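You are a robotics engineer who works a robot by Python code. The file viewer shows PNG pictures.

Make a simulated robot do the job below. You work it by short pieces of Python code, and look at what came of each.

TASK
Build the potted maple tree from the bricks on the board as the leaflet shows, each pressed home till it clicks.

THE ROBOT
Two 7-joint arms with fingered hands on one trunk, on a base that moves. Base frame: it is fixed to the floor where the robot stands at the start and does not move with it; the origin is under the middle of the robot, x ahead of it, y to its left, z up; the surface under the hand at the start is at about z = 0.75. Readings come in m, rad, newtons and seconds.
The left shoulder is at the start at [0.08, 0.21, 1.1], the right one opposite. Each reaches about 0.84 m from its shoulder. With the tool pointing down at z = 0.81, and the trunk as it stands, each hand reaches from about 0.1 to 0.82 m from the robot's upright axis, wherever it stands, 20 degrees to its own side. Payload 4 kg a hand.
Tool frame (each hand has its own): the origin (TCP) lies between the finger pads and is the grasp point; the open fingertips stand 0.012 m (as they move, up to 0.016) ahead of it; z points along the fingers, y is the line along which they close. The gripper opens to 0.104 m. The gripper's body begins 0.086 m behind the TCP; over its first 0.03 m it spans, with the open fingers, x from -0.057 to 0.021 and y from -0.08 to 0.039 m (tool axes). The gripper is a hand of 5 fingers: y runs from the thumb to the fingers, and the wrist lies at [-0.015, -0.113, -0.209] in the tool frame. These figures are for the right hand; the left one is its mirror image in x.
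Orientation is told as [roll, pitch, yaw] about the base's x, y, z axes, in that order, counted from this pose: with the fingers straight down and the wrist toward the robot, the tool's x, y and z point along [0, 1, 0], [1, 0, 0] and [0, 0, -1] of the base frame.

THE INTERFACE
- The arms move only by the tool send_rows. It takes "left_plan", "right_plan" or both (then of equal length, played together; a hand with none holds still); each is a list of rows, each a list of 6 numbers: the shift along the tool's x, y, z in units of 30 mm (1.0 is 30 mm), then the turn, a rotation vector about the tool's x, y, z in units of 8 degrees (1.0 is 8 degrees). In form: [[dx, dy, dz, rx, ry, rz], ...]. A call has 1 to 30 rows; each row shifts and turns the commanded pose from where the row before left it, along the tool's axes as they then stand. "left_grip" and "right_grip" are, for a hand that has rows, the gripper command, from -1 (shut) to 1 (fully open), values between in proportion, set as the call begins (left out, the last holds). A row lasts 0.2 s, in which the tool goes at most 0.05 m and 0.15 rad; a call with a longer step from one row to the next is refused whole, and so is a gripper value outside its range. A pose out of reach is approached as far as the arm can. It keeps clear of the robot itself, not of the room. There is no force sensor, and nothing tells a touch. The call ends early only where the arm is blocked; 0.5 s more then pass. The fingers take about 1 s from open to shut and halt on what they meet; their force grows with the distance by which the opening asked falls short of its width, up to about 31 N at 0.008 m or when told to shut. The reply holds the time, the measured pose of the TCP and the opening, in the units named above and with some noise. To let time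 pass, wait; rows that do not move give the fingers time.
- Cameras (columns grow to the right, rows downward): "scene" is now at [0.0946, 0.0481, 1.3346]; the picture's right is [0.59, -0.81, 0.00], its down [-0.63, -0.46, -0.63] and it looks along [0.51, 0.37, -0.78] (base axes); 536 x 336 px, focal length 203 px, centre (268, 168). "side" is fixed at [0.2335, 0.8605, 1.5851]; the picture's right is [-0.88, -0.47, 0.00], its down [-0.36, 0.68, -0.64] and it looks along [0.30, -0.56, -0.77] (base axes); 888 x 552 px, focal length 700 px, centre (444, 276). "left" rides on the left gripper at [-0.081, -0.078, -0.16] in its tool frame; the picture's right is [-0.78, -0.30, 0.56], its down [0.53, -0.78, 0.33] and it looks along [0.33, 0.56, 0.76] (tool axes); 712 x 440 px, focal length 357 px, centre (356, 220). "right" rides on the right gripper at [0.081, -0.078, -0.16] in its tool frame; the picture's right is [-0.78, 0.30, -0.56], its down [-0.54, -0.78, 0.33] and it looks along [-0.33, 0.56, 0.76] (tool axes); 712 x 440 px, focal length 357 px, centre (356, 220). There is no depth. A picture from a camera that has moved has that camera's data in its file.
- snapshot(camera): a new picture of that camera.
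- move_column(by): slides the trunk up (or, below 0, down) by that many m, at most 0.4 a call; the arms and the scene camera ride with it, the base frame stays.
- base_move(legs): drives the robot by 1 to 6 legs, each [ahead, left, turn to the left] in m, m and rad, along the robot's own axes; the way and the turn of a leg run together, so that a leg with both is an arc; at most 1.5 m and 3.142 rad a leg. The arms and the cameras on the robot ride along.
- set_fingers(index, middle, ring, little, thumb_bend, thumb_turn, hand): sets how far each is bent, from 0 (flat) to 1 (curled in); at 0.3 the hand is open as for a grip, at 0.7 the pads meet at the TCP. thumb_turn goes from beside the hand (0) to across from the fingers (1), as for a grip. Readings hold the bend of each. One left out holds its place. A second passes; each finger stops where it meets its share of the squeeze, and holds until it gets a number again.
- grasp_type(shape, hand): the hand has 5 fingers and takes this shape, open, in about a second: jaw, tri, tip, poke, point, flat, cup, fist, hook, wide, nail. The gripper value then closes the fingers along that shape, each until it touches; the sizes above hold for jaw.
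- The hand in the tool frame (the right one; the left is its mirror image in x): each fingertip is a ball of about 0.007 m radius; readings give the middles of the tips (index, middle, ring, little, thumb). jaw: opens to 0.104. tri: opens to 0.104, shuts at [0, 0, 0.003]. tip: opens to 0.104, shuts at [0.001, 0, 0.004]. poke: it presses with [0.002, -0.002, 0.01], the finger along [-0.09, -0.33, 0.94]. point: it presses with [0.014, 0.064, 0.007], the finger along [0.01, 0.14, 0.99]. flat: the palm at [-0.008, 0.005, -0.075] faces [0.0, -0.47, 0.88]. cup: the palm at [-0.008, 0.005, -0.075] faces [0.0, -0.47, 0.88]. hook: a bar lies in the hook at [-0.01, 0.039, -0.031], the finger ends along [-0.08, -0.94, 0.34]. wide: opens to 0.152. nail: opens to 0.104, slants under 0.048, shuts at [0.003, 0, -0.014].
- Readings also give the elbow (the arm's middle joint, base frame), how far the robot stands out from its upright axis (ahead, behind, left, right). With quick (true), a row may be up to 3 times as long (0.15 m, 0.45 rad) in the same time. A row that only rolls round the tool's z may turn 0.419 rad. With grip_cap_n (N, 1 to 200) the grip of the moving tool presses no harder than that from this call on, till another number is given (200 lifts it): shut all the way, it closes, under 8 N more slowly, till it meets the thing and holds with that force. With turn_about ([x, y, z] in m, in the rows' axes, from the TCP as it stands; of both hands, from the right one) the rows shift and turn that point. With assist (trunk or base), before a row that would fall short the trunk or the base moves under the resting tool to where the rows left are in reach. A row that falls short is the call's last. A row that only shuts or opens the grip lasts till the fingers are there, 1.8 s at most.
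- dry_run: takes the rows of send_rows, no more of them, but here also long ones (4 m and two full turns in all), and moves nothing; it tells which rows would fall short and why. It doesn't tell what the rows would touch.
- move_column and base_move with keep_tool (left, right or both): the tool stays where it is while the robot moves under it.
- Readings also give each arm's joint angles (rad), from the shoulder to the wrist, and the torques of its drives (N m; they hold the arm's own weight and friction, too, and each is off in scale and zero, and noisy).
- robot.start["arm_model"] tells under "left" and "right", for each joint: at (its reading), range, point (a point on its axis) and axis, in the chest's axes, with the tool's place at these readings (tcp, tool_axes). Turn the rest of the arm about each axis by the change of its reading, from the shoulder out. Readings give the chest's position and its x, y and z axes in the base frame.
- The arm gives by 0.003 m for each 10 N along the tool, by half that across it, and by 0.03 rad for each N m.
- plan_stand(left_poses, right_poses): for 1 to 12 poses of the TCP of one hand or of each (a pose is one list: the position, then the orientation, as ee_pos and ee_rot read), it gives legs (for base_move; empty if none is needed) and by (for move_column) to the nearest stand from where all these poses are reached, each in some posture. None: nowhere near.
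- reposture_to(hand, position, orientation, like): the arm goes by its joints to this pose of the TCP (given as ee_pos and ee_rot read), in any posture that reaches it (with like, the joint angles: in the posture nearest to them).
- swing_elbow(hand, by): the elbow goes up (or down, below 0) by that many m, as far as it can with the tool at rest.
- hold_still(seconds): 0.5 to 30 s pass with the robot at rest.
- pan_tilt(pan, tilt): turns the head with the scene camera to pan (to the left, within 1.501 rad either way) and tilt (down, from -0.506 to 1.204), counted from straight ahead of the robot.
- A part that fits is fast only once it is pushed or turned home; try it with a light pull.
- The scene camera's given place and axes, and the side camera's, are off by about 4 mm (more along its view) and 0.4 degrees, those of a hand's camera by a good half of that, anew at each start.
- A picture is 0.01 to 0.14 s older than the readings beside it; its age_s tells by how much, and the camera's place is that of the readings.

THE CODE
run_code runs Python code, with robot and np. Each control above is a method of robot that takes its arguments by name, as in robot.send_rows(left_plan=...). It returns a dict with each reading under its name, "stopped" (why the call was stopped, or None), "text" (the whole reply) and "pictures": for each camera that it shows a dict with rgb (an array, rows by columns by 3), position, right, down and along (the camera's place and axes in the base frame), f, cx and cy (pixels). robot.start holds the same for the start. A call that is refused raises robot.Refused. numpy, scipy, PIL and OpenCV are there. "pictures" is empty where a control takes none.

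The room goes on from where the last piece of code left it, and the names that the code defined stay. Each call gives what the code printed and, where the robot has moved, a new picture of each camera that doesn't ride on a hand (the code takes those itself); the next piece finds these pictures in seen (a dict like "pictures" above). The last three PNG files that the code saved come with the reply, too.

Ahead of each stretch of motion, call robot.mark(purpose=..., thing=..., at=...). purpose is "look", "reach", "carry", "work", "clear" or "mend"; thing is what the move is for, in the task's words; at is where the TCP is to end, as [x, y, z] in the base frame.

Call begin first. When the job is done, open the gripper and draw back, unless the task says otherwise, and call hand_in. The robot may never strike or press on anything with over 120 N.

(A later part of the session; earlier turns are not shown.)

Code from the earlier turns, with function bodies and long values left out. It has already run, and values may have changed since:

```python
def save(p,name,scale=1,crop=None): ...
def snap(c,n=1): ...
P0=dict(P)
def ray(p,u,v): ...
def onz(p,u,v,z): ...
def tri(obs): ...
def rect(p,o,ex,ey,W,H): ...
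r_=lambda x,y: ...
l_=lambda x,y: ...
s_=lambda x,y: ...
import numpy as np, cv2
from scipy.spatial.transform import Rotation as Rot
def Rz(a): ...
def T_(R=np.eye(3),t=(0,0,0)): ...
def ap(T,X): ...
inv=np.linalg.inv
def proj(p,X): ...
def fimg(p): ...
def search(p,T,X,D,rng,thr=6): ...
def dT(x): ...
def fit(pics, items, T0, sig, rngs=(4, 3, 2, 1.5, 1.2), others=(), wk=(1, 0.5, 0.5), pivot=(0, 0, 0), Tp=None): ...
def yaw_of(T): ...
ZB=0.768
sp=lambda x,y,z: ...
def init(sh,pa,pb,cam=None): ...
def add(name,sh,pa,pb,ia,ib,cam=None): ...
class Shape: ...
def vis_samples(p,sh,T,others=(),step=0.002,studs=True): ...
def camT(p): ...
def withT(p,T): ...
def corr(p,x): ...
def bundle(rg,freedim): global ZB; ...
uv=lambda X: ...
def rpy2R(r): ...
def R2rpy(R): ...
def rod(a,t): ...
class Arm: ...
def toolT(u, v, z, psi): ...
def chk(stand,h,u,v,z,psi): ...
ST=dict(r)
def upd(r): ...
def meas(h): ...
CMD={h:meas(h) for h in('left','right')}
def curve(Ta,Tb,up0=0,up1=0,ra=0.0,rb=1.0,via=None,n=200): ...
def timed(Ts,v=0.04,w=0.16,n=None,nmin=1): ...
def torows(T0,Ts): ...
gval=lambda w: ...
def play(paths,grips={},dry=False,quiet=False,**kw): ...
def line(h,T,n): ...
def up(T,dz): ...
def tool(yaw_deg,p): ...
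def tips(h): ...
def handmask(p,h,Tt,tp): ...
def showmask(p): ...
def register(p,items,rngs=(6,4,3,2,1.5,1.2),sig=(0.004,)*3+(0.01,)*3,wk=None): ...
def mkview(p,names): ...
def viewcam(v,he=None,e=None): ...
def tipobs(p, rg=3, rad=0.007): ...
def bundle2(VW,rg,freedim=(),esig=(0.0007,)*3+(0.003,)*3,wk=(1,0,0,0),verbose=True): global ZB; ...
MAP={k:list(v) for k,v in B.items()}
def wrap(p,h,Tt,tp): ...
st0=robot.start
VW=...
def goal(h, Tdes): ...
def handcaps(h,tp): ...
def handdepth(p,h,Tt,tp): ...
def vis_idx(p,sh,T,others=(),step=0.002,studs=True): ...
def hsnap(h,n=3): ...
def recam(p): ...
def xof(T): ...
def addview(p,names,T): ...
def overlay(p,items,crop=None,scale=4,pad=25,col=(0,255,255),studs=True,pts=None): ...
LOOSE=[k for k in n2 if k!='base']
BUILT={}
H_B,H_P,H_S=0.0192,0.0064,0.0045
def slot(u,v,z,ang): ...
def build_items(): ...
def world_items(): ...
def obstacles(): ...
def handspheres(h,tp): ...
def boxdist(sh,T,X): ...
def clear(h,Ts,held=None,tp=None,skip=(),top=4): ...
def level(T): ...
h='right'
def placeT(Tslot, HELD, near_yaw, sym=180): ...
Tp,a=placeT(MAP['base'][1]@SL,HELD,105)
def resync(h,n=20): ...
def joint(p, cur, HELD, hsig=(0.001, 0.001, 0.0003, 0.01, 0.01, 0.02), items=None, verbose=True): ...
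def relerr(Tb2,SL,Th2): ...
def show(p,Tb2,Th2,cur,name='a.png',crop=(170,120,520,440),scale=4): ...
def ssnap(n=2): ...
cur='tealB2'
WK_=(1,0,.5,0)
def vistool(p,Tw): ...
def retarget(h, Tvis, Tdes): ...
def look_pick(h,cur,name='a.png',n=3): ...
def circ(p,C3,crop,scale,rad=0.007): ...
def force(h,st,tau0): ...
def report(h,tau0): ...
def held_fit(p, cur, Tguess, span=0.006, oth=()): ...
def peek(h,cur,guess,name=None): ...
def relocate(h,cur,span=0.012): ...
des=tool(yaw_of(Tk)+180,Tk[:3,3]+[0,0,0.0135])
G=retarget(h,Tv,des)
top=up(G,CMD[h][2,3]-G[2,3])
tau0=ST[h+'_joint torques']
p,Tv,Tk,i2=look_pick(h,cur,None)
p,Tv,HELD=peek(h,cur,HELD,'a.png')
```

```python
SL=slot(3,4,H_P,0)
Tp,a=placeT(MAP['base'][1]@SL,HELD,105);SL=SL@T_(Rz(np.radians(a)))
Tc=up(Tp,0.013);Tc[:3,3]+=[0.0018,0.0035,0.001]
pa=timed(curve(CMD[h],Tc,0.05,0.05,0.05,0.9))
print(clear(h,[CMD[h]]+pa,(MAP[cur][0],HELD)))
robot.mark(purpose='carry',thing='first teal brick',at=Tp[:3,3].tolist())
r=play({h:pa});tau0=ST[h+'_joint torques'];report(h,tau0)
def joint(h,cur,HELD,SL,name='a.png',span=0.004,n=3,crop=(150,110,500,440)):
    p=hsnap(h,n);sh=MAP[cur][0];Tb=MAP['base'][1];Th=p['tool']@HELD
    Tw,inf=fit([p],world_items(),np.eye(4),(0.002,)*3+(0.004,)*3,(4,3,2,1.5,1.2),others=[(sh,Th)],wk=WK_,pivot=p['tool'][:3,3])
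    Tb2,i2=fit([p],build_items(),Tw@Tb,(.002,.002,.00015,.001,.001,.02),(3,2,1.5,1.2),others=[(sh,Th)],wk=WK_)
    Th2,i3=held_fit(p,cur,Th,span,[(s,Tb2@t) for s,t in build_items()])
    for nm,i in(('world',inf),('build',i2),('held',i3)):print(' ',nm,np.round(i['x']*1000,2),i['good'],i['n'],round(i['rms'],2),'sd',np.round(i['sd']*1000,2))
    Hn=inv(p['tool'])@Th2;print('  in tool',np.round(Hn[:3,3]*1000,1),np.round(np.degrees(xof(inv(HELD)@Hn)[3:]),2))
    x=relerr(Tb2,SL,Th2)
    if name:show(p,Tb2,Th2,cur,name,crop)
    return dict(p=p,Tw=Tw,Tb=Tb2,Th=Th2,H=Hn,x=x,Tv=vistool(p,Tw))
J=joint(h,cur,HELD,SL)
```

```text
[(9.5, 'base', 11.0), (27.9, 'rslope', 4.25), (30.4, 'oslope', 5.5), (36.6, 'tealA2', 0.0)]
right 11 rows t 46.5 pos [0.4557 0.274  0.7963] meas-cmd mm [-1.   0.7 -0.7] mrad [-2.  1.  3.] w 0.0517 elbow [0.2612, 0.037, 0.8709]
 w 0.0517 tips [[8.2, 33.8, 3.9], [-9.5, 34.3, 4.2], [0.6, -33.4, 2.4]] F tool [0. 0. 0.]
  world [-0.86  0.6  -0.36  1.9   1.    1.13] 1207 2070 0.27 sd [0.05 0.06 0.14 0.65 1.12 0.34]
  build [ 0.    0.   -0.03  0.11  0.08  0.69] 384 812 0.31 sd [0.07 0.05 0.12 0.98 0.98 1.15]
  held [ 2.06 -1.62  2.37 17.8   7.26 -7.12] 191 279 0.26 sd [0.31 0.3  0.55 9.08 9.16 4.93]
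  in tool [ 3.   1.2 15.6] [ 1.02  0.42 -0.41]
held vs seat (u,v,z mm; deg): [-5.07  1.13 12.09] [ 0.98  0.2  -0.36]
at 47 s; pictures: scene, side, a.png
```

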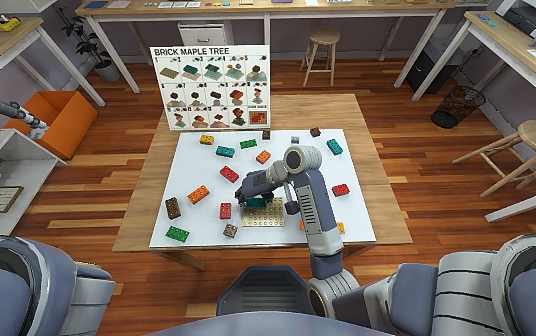

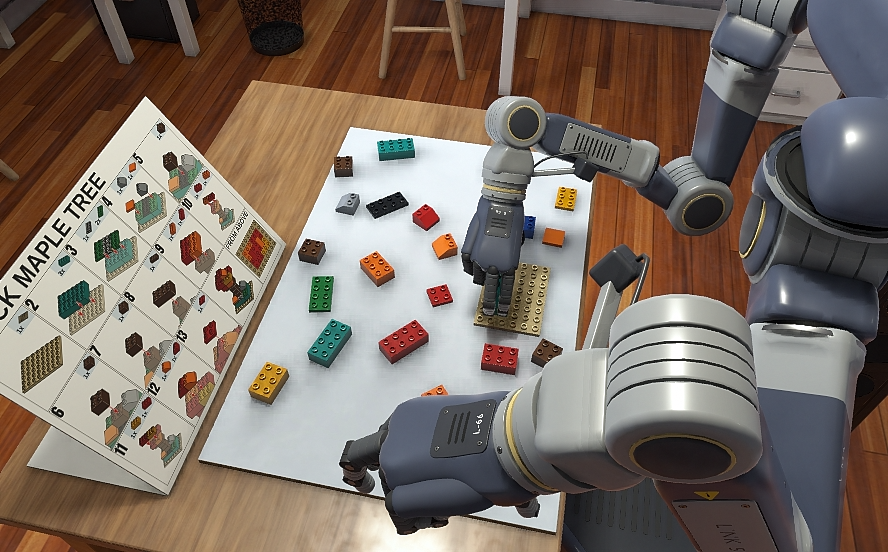

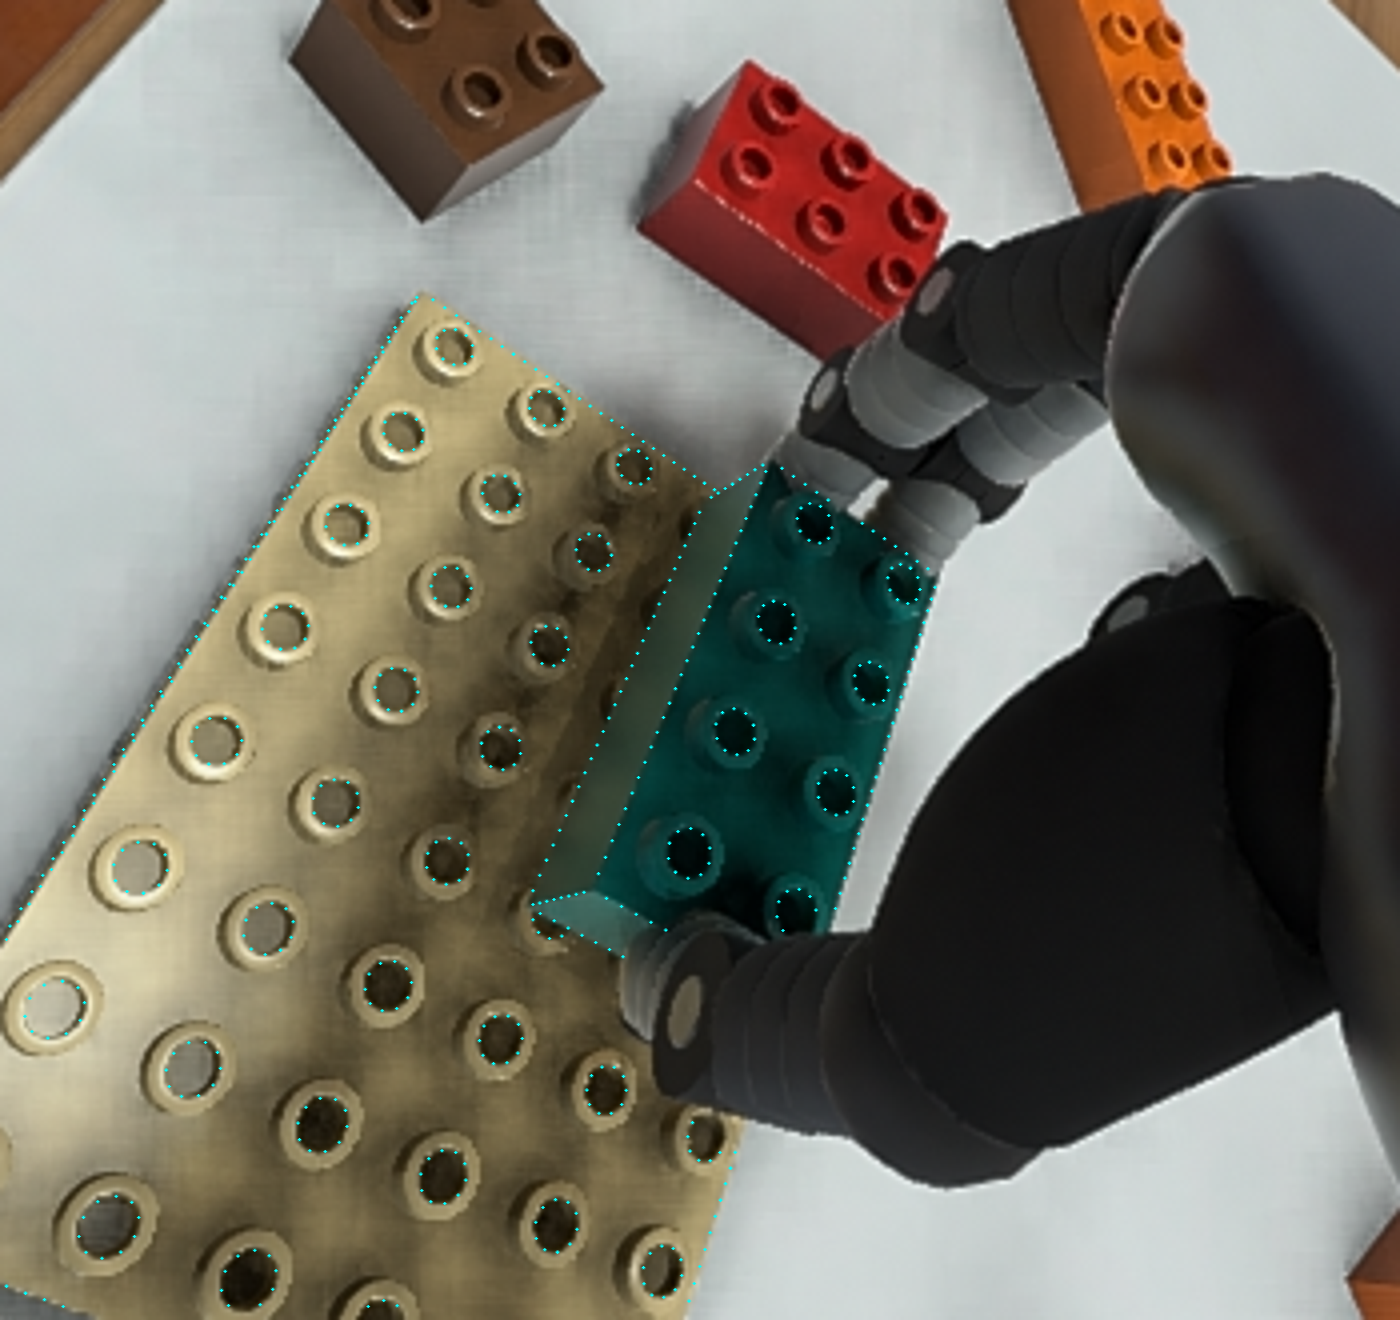

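```python
MOUNT={hh:inv(T_(rpy2R(st0[hh+'_ee_rot']),st0[hh+'_ee_pos']))@camT(P0[hh]) for hh in('left','right')}
for hh in MOUNT:
    U,_,V=np.linalg.svd(MOUNT[hh][:3,:3]);MOUNT[hh][:3,:3]=U@V
print(MOUNT)
for v in VW:
    q=v['p']
    if q['hand']!='side':print(q['hand'],np.round(xof(inv(q['tool'])@q['given']@inv(MOUNT[q['hand']]))*1000,1))
def hsnap(h,n=3):
    robot.snapshot(camera=h)
    p=snap(h,n);p['hand']=h;p['tips']=tips(h);G=camT(p);U,_,V=np.linalg.svd(G[:3,:3]);G[:3,:3]=U@V;p['given']=G;p['tool']=G@inv(MOUNT[h]);p['cmd']=CMD[h].copy();fimg(p)
    p=recam(p);p['hd']=handdepth(p,h,p['tool'],p['tips']);p['mask']=p['hd']<5;return p
J=joint(h,cur,HELD,SL,None);print('snapshot vs reply',xof(inv(meas(h))@J['p']['tool'])*1000)
def aim(h,J,SL,dz,du=0,dv=0,gain=1.0,rot=1.0):
    # command that brings the held brick dz above its seat, from what the picture shows
    Tb=J['Tb'];Td=Tb@T_(t=(du,dv,dz))@SL;Tt=J['p']['tool'];Tn=Td@inv(J['H'])
    rv=Rot.from_matrix(Tn[:3,:3]@Tt[:3,:3].T).as_rotvec()*rot;Rn=Rot.from_rotvec(rv).as_matrix()
    c=ap(J['Th'],[0,0,0]);pn=Td[:3,3]+Rn@(Tt[:3,3]-c)
    return T_(Rn@CMD[h][:3,:3],CMD[h][:3,3]+(pn-Tt[:3,3])*gain)
HELD=J['H']
r=play({h:line(h,aim(h,J,SL,0.0075),2)});report(h,tau0)
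J=joint(h,cur,HELD,SL)
```

```text
{'left': array([[-0.7749,  0.536 ,  0.3351, -0.0807],
       [-0.2964, -0.7763,  0.5563, -0.0779],
       [ 0.5583,  0.3317,  0.7604, -0.1608],
       [ 0.    ,  0.    ,  0.    ,  1.    ]]), 'right': array([[-0.7759, -0.5352, -0.334 ,  0.0822],
       [ 0.2952, -0.7759,  0.5575, -0.0787],
       [-0.5576,  0.3339,  0.76  , -0.1595],
       [ 0.    ,  0.    ,  0.    ,  1.    ]])}
left [ 0. -0.  0.  0. -0. -0.]
right [-0.  0. -0. -0. -0. -0.]
left [-0.5 -1.   1.4 -0.2 -0.7 -1.5]
right [-1.3 -0.1  0.4  1.1  0.1 -0.7]
right [-3.   2.1 -1.6  1.3 -0.4  2. ]
right [-3.1  0.5 -0.5  1.3  2.   1. ]
right [-2.3  1.  -1.2  2.2  1.1  1.1]
right [-1.9  1.9 -2.   0.7 -0.5 -0.3]
  world [-0.87  0.6  -0.37  1.93  0.84  1.04] 1216 2071 0.27 sd [0.05 0.06 0.14 0.65 1.11 0.34]
  build [ 0.    0.   -0.03  0.11  0.08  0.69] 390 822 0.31 sd [0.06 0.05 0.12 0.98 0.98 1.15]
  held [ 1.82 -1.85  2.67 17.72  8.95 -5.79] 188 275 0.27 sd [0.32 0.31 0.57 9.37 9.37 4.99]
  in tool [ 3.2 -0.6 15.3] [ 1.02  0.51 -0.33]
held vs seat (u,v,z mm; deg): [-5.12  1.19 12.  ] [ 1.02  0.23 -0.35]
snapshot vs reply [-0.2732  1.8085  0.3912  1.0493 -0.9972  1.1115]
right 2 rows t 47.2 pos [0.4549 0.2677 0.7912] meas-cmd mm [-2.3 -0.5 -1.3] mrad [ 4. -1.  2.] w 0.0517 elbow [0.2617, 0.0337, 0.8706]
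 w 0.0517 tips [[8.2, 33.8, 3.9], [-9.5, 34.3, 4.2], [0.6, -33.4, 2.4]] F tool [-0.5  0.  -0.4]
  world [-0.49 -0.07 -0.51  0.47  2.21  0.16] 1260 2057 0.28 sd [0.05 0.05 0.13 0.61 1.13 0.35]
  build [-0.    0.01 -0.02  0.17  0.12  0.15] 454 815 0.35 sd [0.05 0.05 0.12 0.98 0.97 1.12]
  held [ 0.25 -0.26  0.51 -2.98 -3.36 -2.23] 191 275 0.25 sd [0.32 0.3  0.58 9.19 9.38 4.93]
  in tool [ 3.5 -0.9 14.8] [-0.17 -0.19 -0.13]
held vs seat (u,v,z mm; deg): [1.12 0.03 8.51] [-0.05  0.06  0.01]
at 47 s; pictures: scene, side, a.png
```

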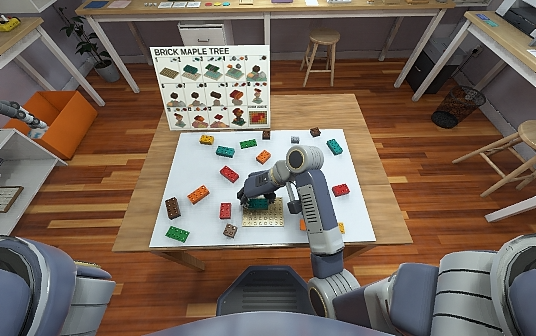

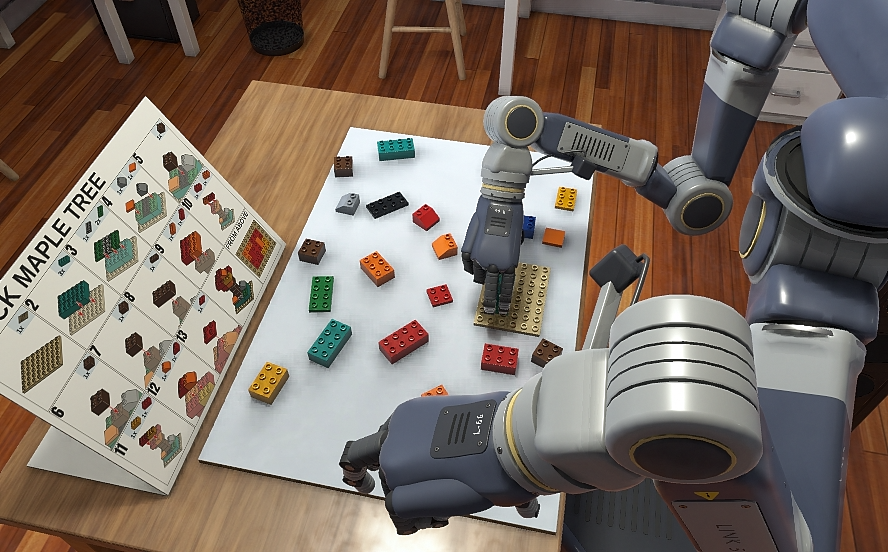

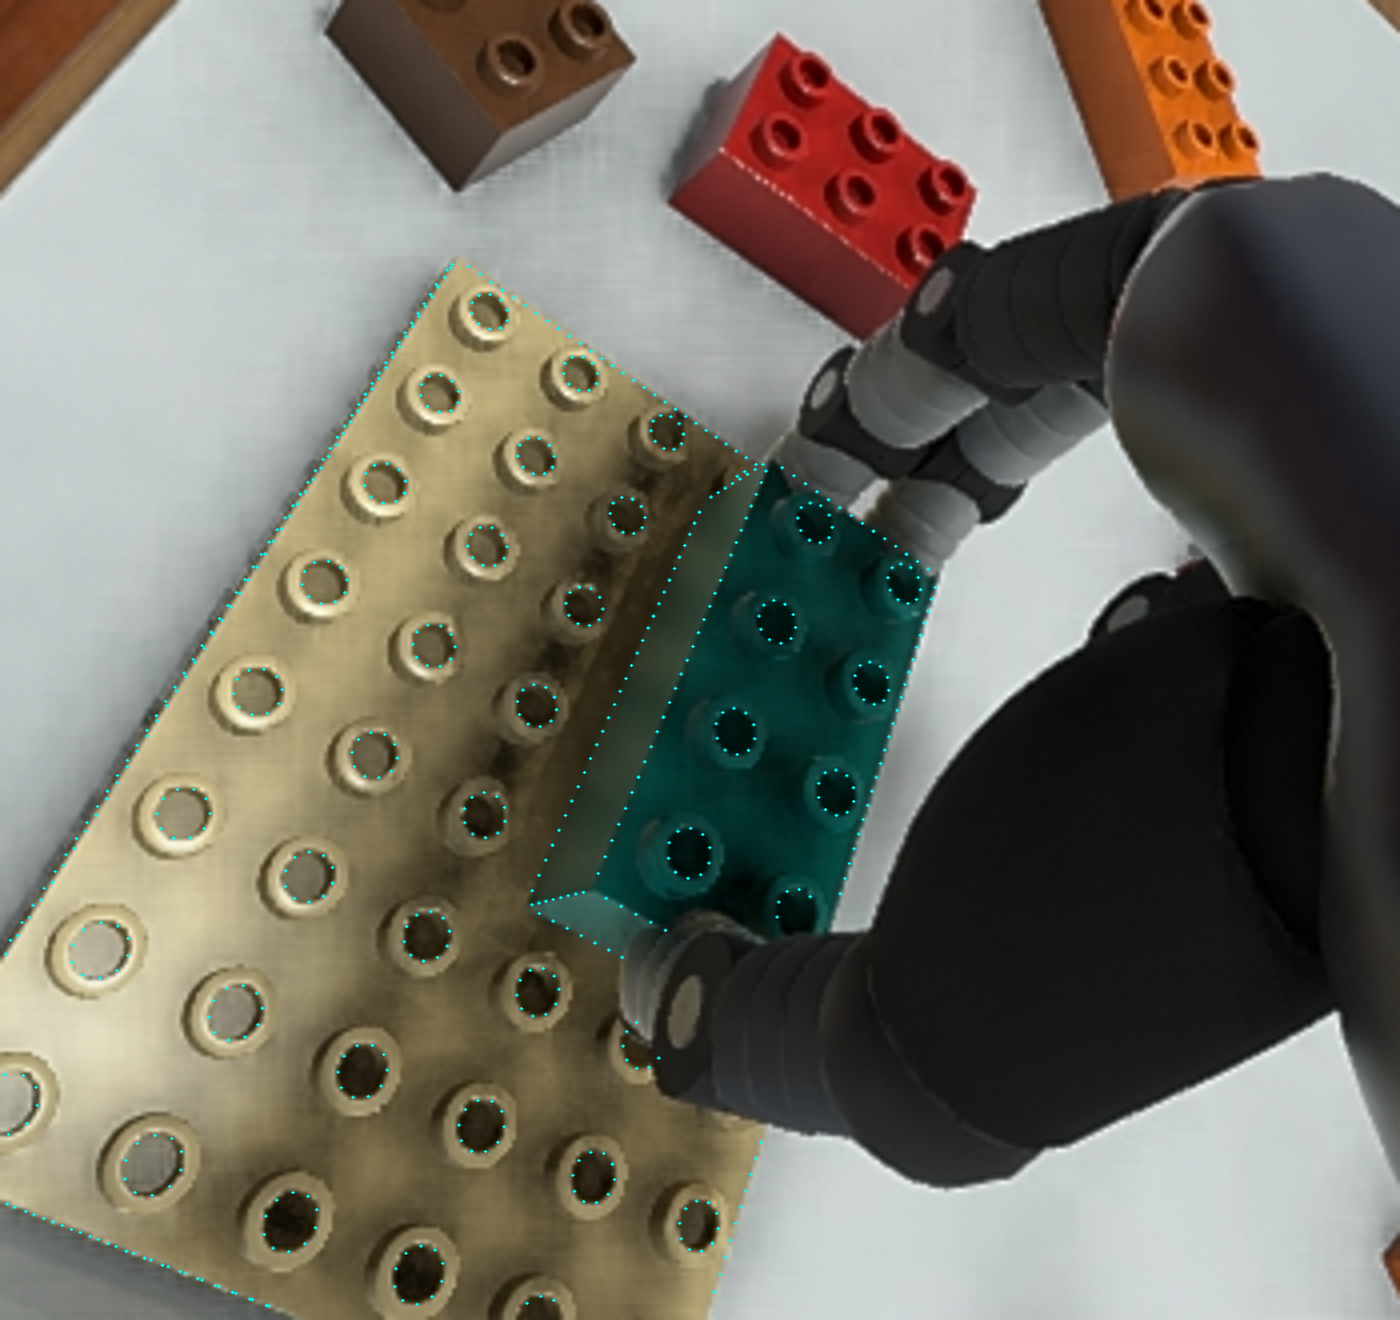

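```python
Mx=np.diag([-1,1,1.]);Ra=MOUNT['right'][:3,:3];Rb=Mx@MOUNT['left'][:3,:3]@Mx
Rm=Rot.from_matrix([Rot.from_rotvec([.001,.0003,.0004]).as_matrix()@Ra]*3+[Rb]).mean().as_matrix()
old=dict(MOUNT);MOUNT={'right':T_(Rm,(0.0808,-0.078,-0.1602)),'left':T_(Mx@Rm@Mx,(-0.0808,-0.078,-0.1602))}
for v in VW:
    q=v['p']
    if q['hand']!='side':
        G=q['given'].copy();U,_,V=np.linalg.svd(G[:3,:3]);G[:3,:3]=U@V;q['given']=G
        full=q['tool']@dT(v['e'])@inv(q['tool']);q['tool']=G@inv(MOUNT[q['hand']]);v['e']=xof(inv(q['tool'])@full@q['tool'])
G=aim(h,J,SL,0.0015,gain=1.0)
HELD=MOUNT[h]@inv(old[h])@J['H']
robot.mark(purpose='carry',thing='first teal brick',at=Tp[:3,3].tolist())
mid=up(G,0.0045)
r=play({h:[mid,up(G,0.002),G]});report(h,tau0)
J=joint(h,cur,HELD,SL)
```

```text
right 3 rows t 48.3 pos [0.455  0.2692 0.7862] meas-cmd mm [-1.8 -0.1  0.7] mrad [ 7. -1.  2.] w 0.0523 elbow [0.2597, 0.0325, 0.8683]
 w 0.0523 tips [[8.4, 35.1, 3.7], [-9.5, 34.6, 4.6], [-0.6, -33.7, 3.7]] F tool [-0.5  1.5 -4.4]
  world [ 0.74  1.67 -0.73  2.28 -1.49  0.31] 1105 2045 0.32 sd [0.05 0.06 0.14 0.68 1.18 0.38]
  build [-0.26 -0.05  0.11  0.25  0.1   7.28] 446 824 0.36 sd [0.06 0.05 0.12 0.97 0.97 1.13]
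  held [-0.41  0.24  0.31 -4.53 -1.28  6.54] 171 271 0.26 sd [ 0.36  0.34  0.64 10.05 10.08  5.25]
  in tool [ 1.9 -0.  13.9] [-0.26 -0.07  0.37]
held vs seat (u,v,z mm; deg): [ 0.17 -0.27  4.01] [-0.23  0.13 -0.06]
at 48 s; pictures: scene, side, a.png
```

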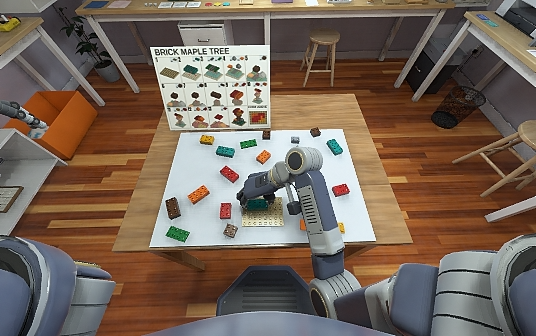

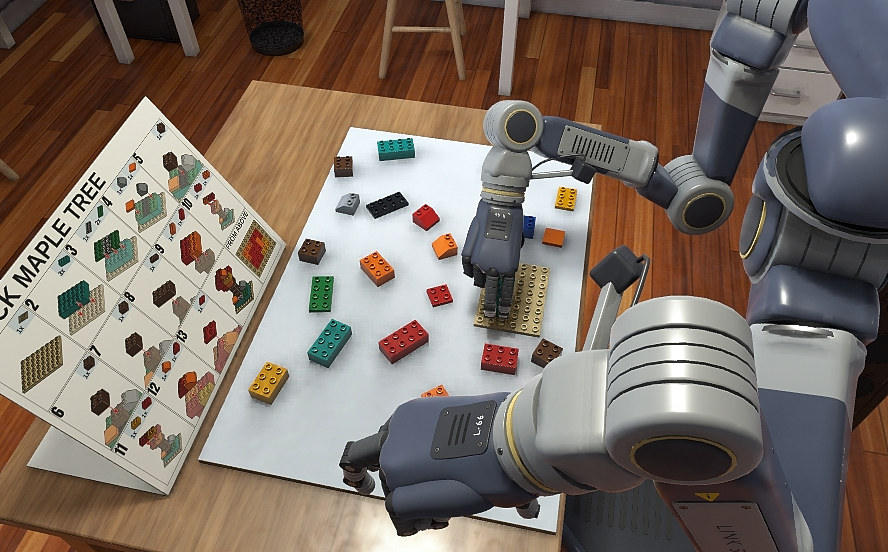

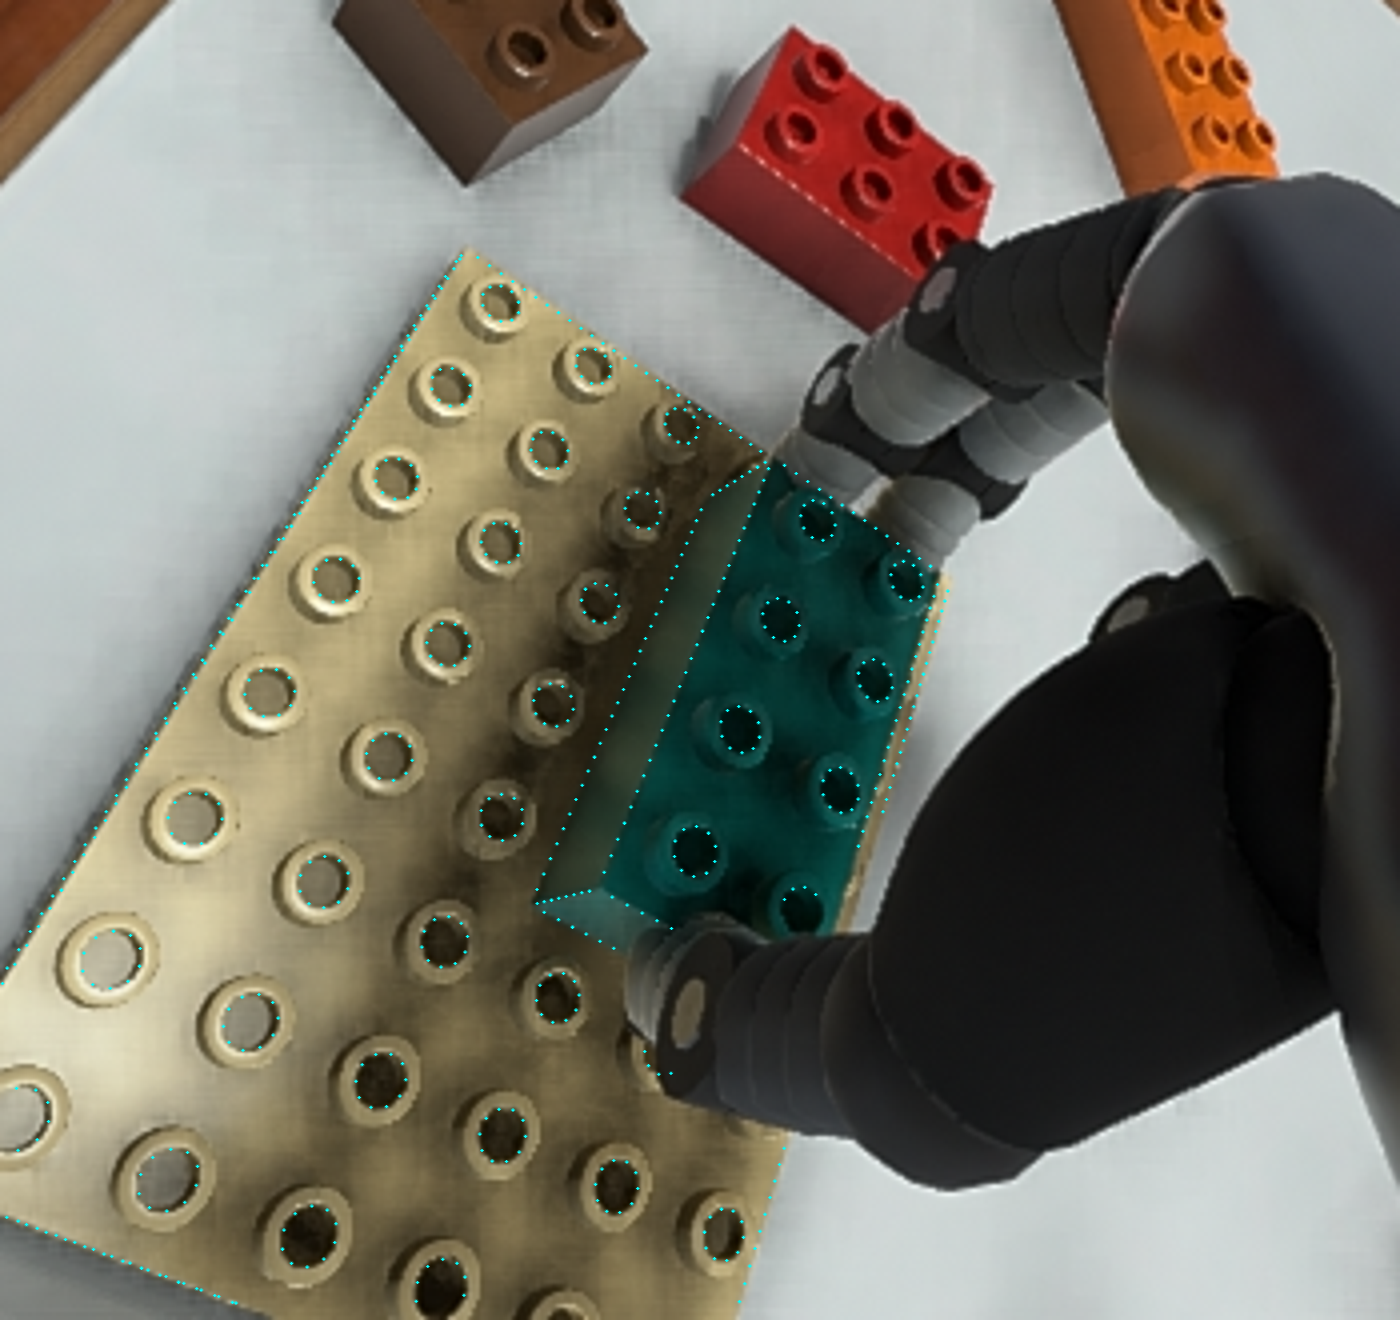

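```python
def setbase(J):
    T=level(inv(J['Tw'])@J['Tb']);T[2,3]=ZB;MAP['base'][1]=T
def world_reg(p,oth=(),sig=(0.002,)*3+(0.004,)*3):
    # loose bricks and the build may have shifted against each other: fit them apart
    lo=[tuple(MAP[k]) for k in LOOSE];Tb=MAP['base'][1];bl=[(s,Tb@t) for s,t in build_items()]
    return fit([p],lo,np.eye(4),sig,(4,3,2,1.5,1.2),others=list(oth)+bl,wk=WK_,pivot=p['tool'][:3,3])
def joint(h,cur,HELD,SL,name='a.png',span=0.004,n=3,crop=(150,110,500,440),hsig=None):
    p=hsnap(h,n);sh=MAP[cur][0];Tb=MAP['base'][1];Th=p['tool']@HELD
    Tw,inf=world_reg(p,[(sh,Th)])
    Tb2,i2=fit([p],build_items(),Tw@Tb,(.003,.003,.0006,.003,.003,.03),(5,4,3,2,1.5,1.2),others=[(sh,Th)],wk=WK_)
    Th2,i3=held_fit(p,cur,Th,span,[(s,Tb2@t) for s,t in build_items()])
    for nm,i in(('world',inf),('build',i2),('held',i3)):print(' ',nm,np.round(i['x']*1000,2),i['good'],i['n'],round(i['rms'],2),'sd',np.round(i['sd']*1000,2))
    Hn=inv(p['tool'])@Th2;print('  in tool',np.round(Hn[:3,3]*1000,1),np.round(np.degrees(xof(inv(HELD)@Hn)[3:]),2))
    x=relerr(Tb2,SL,Th2)
    if name:show(p,Tb2,Th2,cur,name,crop)
    return dict(p=p,Tw=Tw,Tb=Tb2,Th=Th2,H=Hn,x=x,Tv=vistool(p,Tw))
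HELD=J['H']
robot.mark(purpose='work',thing='first teal brick',at=Tp[:3,3].tolist())
G=up(CMD[h],-0.007)
r=play({h:line(h,G,3)});report(h,tau0)
J=joint(h,cur,HELD,SL)
```

```text
right 3 rows t 49.5 pos [0.454  0.2702 0.7813] meas-cmd mm [-2.8  0.9  2.8] mrad [ 6. -5.  3.] w 0.0517 elbow [0.2583, 0.0269, 0.8686]
 w 0.0517 tips [[9.2, 34.0, 3.3], [-9.3, 33.8, 4.6], [0.2, -33.7, 2.8]] F tool [-0.3  0.3 -9.7]
  world [-0.03 -1.01  0.2  -0.38 -0.6   0.88] 787 1198 0.24 sd [0.11 0.21 0.27 0.94 1.19 0.67]
  build [-1.97  0.19 -0.14  1.45  0.88 10.38] 421 823 0.31 sd [0.06 0.06 0.16 2.32 2.29 1.15]
  held [  0.37  -0.21   0.22 -11.43   6.7    4.23] 174 267 0.27 sd [ 0.37  0.35  0.64  9.86 10.33  5.39]
  in tool [ 2.2 -0.3  9.6] [-0.66  0.38  0.24]
held vs seat (u,v,z mm; deg): [ 0.1  -0.28  3.26] [-0.79  0.49 -0.03]
at 49 s; pictures: scene, side, a.png
```

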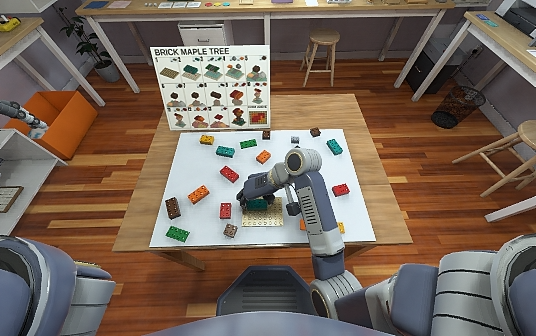

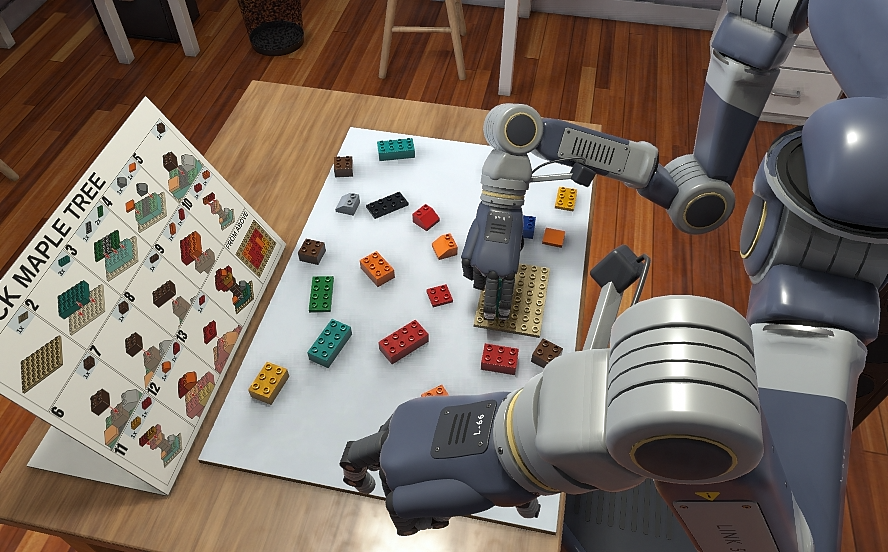

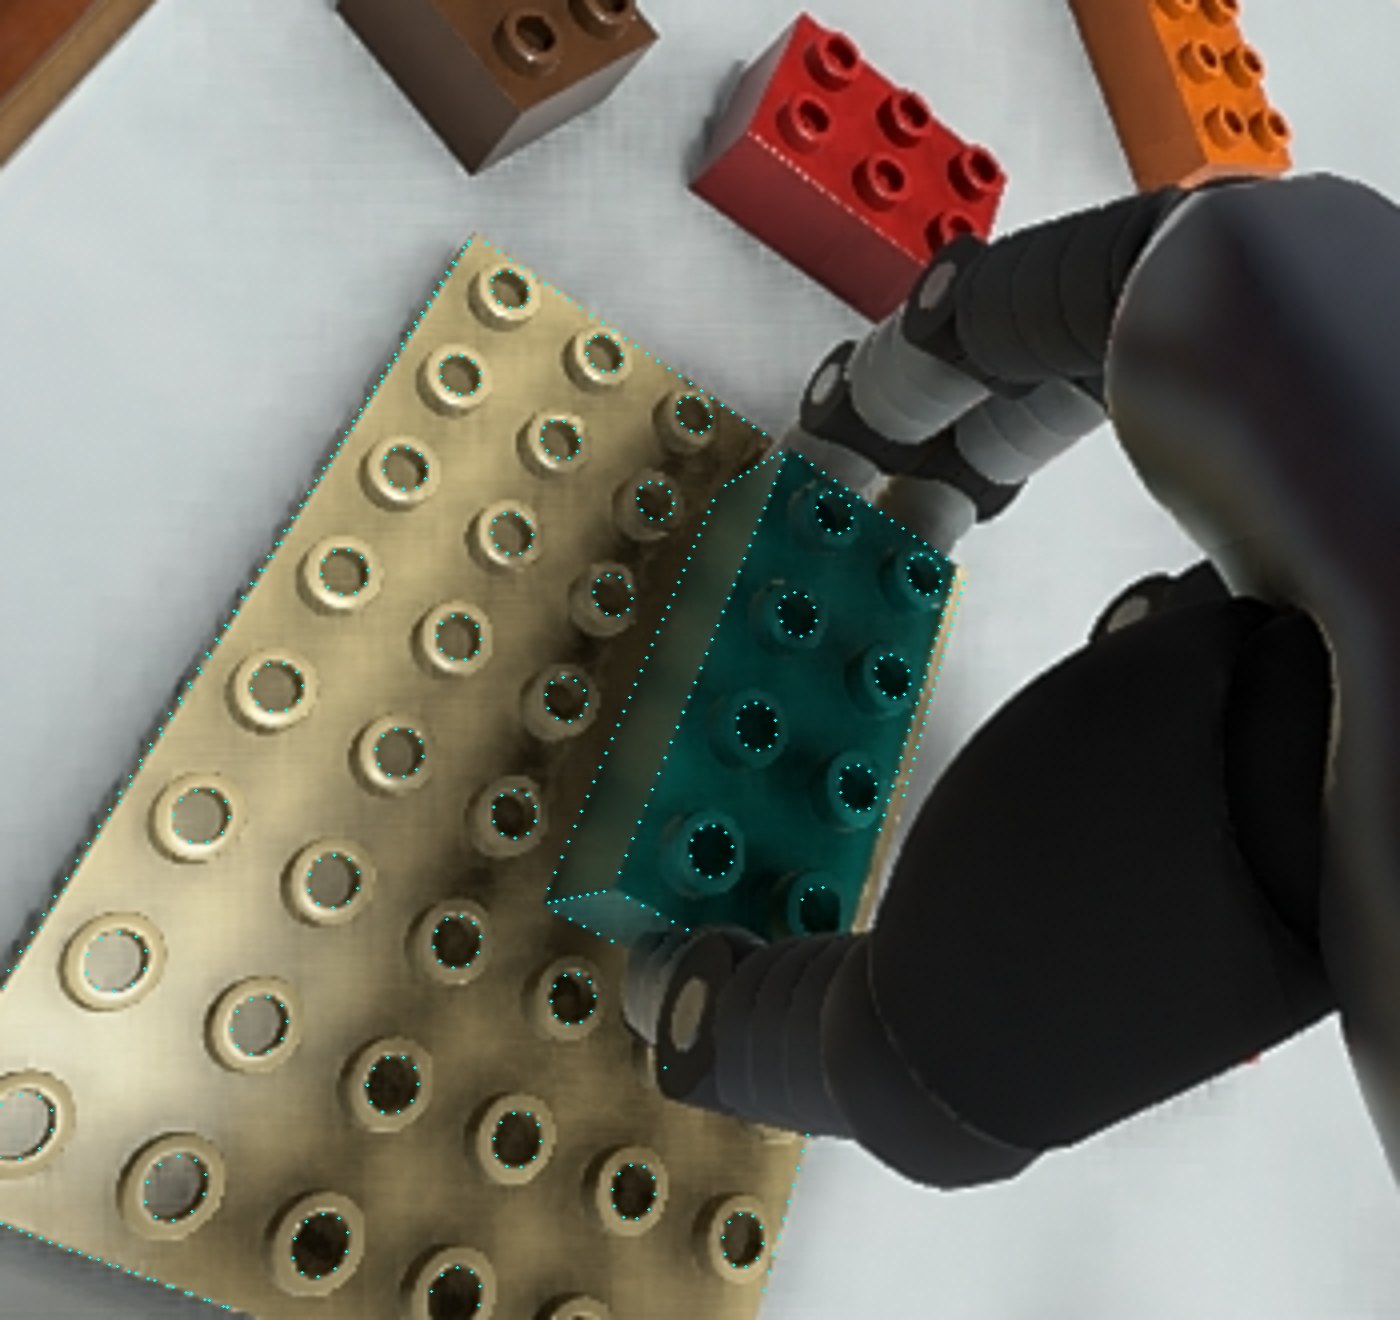

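```python
setbase(J);BUILT[cur]=SL
def seatW(k): return MAP['base'][1]@BUILT[k]
Tv=J['Tv'];OFF=np.array([-0.0022,-0.0003,-0.0008])   # seen minus commanded, unloaded
Ts=seatW(cur);yw=np.degrees(R2rpy(CMD[h][:3,:3])[2])
Hp=T_(CMD[h][:3,:3],Ts[:3,3]+[0,0,0.0237+0.0033+0.011+0.005]-OFF)
robot.mark(purpose='work',thing='first teal brick',at=(Ts[:3,3]+[0,0,0.032]).tolist())
r=play({h:[up(CMD[h],0.004)]+timed(curve(up(CMD[h],0.004),Hp,0.015,0),n=4)},{h:gval(0.070)})
r=play({h:[CMD[h]]},{h:gval(0.002)});tau0=ST[h+'_joint torques'];report(h,tau0)
def inspect(h,cur,name='a.png',dz0=0.002,n=3,crop=(150,110,500,440),scale=4,p=None):
    # pose of a brick lying on the build against its seat
    p=p or hsnap(h,n);sh=MAP[cur][0];Tb=MAP['base'][1];rest=[(MAP['base'][0],np.eye(4))]+[(MAP[k][0],T) for k,T in BUILT.items() if k!=cur]
    Tw,inf=world_reg(p);Tb1=Tw@Tb;g=up(BUILT[cur],dz0)
    Tb2,i2=fit([p],rest,Tb1,(.003,.003,.0006,.003,.003,.03),(6,4,3,2,1.5,1.2),others=[(sh,Tb1@g)],wk=WK_)
    oth=[(s,Tb2@t) for s,t in rest];best=None
    for dz in np.arange(0,0.0061,0.001):
        T=Tb2@up(BUILT[cur],dz);X,D,K=vis_samples(p,sh,T,oth);m=(K==0)|(K==2);q,nn,w=search(p,T,X[m],D[m],1.5)
        rr=((proj(p,ap(T,X[m]))-q)*nn).sum(1);sc=(w*np.exp(-rr**2/0.7)).mean()
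        if best is None or sc>best[0]:best=(sc,T,dz)
    Th,i3=fit([p],[(sh,np.eye(4))],best[1],(.00015,.00015,.002,.02,.02,.004),(2,1.5,1.2,1.2),others=oth,wk=WK_)
    print('  world',np.round(inf['x']*1000,1),inf['good'],'build',np.round(i2['x']*1000,1),i2['good'],i2['n'],'| brick',i3['good'],i3['n'],'sd',np.round(i3['sd'][2:5]*1000,2))
    x=relerr(Tb2,BUILT[cur],Th);Tv=vistool(p,Tw)
    print('  tcp vs seat',np.round(ap(inv(Tb2@T_(t=BUILT[cur][:3,3])),p['tool'][:3,3])*1000,1),'vis-cmd',np.round((Tv[:3,3]-CMD[h][:3,3])*1000,1))
    if name:
        if p['hand']=='left':crop=(712-crop[2],crop[1],712-crop[0],crop[3])
        save(overlay(p,oth+[(sh,Tb2@BUILT[cur])],crop,scale),name)
    return dict(p=p,Tw=Tw,Tb=Tb2,Th=Th,x=x,Tv=Tv)
I=inspect(h,cur)
```

```text
right 5 rows t 50.9 pos [0.4533 0.2701 0.8135] meas-cmd mm [-2.1 -1.   0.7] mrad [ 3. -2.  2.] w 0.0698 elbow [0.267, 0.0459, 0.8718]
right 1 rows t 54.0 pos [0.4532 0.2703 0.8132] meas-cmd mm [-2.2 -0.8  0.4] mrad [ 3. -2.  2.] w 0.0002 elbow [0.267, 0.0459, 0.8718]
 w 0.0002 tips [[8.3, 2.9, 4.2], [-8.9, 3.6, 4.2], [0.0, -7.5, 3.6]] F tool [0. 0. 0.]
  world [-0.3 -0.4  0.1  1.3  0.3 -0.4] 942 build [ 0.1  0.  -0.   1.2  0.9  0.2] 497 874 | brick 142 207 sd [0.5  9.62 7.23]
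held vs seat (u,v,z mm; deg): [-0.01 -0.02  2.98] [-0.29  0.04 -0.02]
  tcp vs seat [-0.2  0.4 43.7] vis-cmd [-1.9 -0.1 -0.1]
at 54 s; pictures: scene, side, a.png
```

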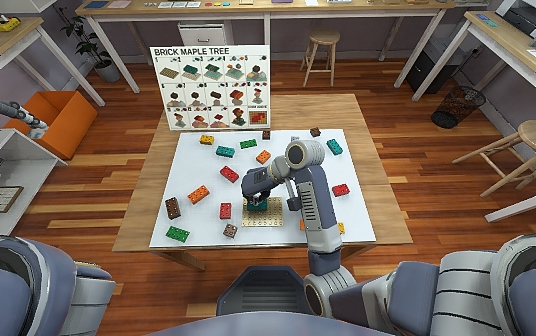

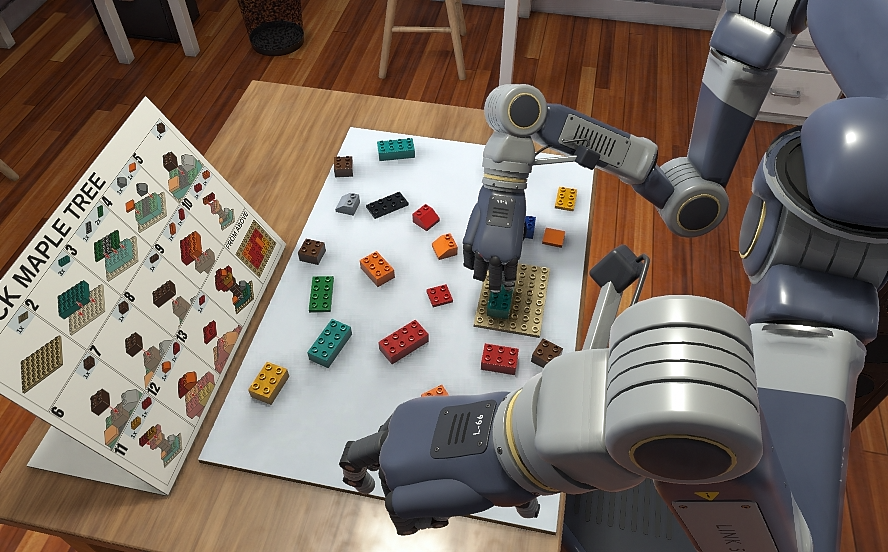

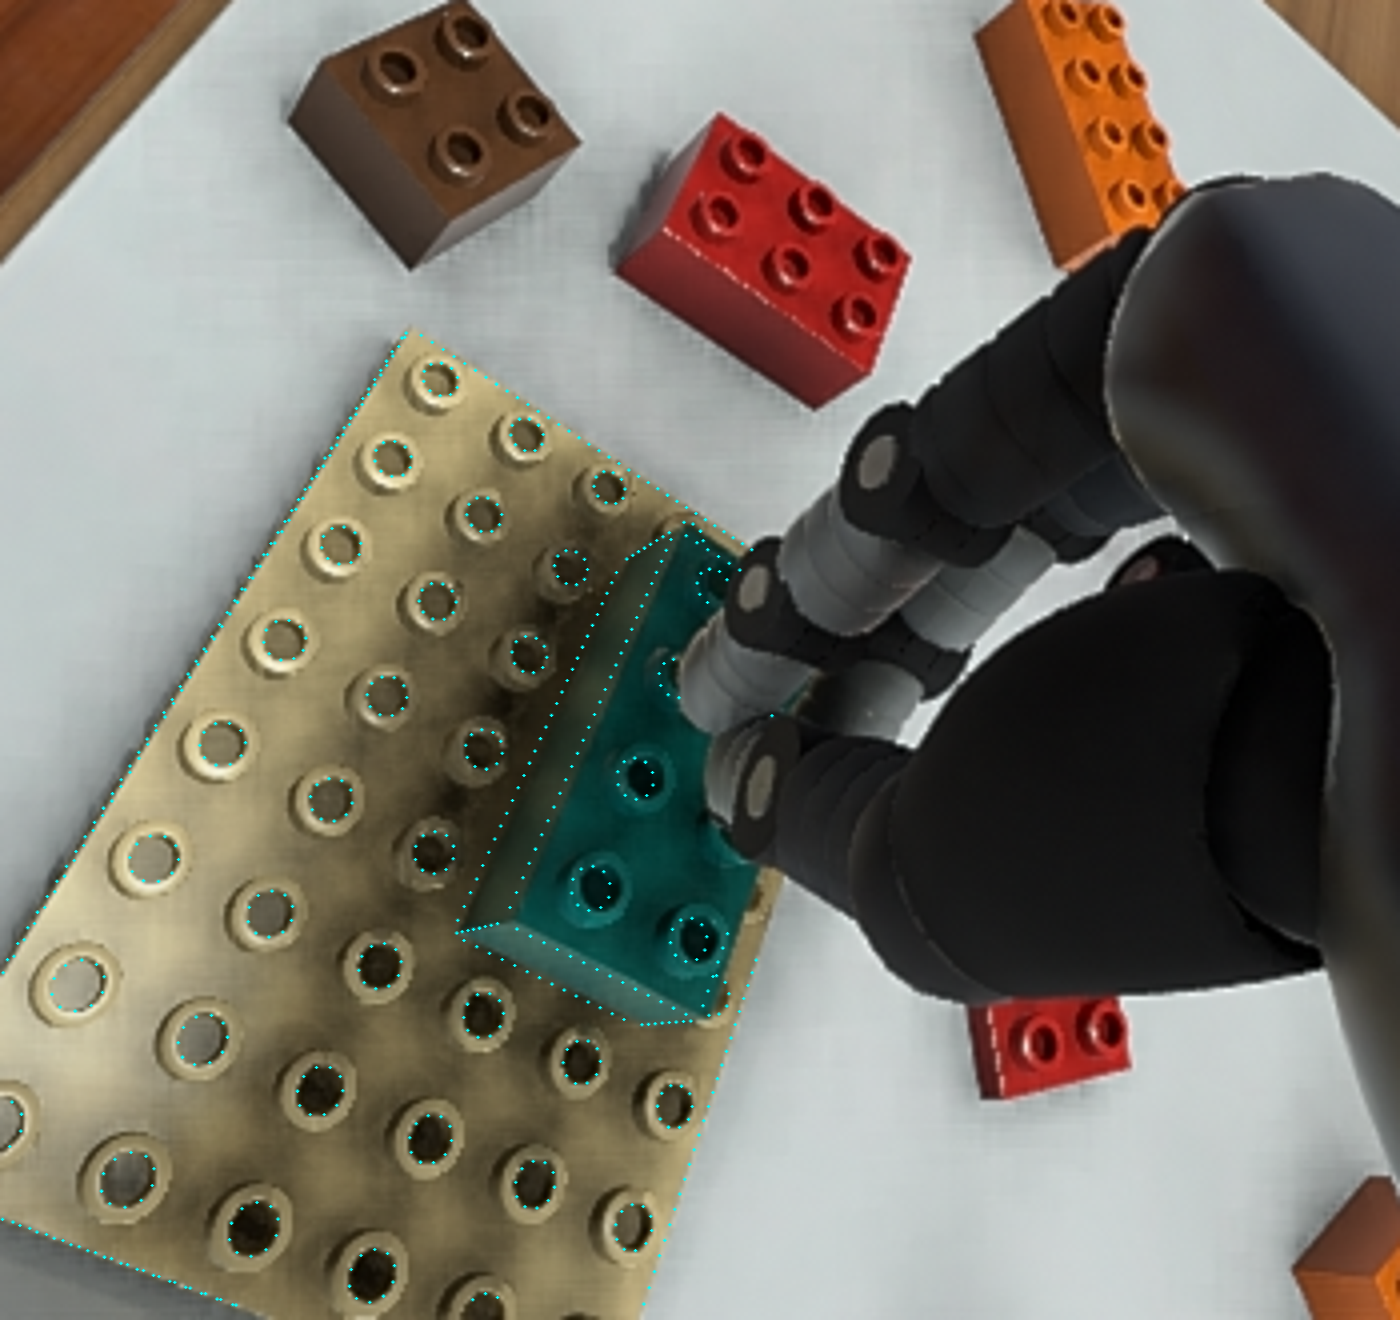

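```python
C0=CMD[h].copy()
G=up(C0,-0.0237);G[:3,3]+=G[:3,1]*0.000
r=play({h:[up(C0,-0.005),up(C0,-0.011),up(C0,-0.016),up(C0,-0.020),G]});report(h,tau0)
I=inspect(h,cur,dz0=0.001)
```

```text
right 5 rows t 55.6 pos [0.4556 0.2681 0.7937] meas-cmd mm [ 0.2 -3.   4.6] mrad [ 4. -7. -0.] w 0.0002 elbow [0.2622, 0.0331, 0.868]
 w 0.0002 tips [[6.0, -9.4, -1.9], [-8.4, -9.7, -4.2], [-0.8, 22.1, -9.9]] F tool [ -4.7  -8.2 -14.3]
  world [ 0.2 -0.8 -0.3 -0.8  0.6 -0.2] 901 build [ 1.3 -0.1 -0.1  1.5  0.5  3.1] 483 879 | brick 72 210 sd [ 0.47 12.19  8.24]
held vs seat (u,v,z mm; deg): [0.01 0.   4.72] [0.11 0.45 0.01]
  tcp vs seat [ 0.9  2.4 24.5] vis-cmd [ 0.5 -1.7  4.3]
at 56 s; pictures: scene, side, a.png
```

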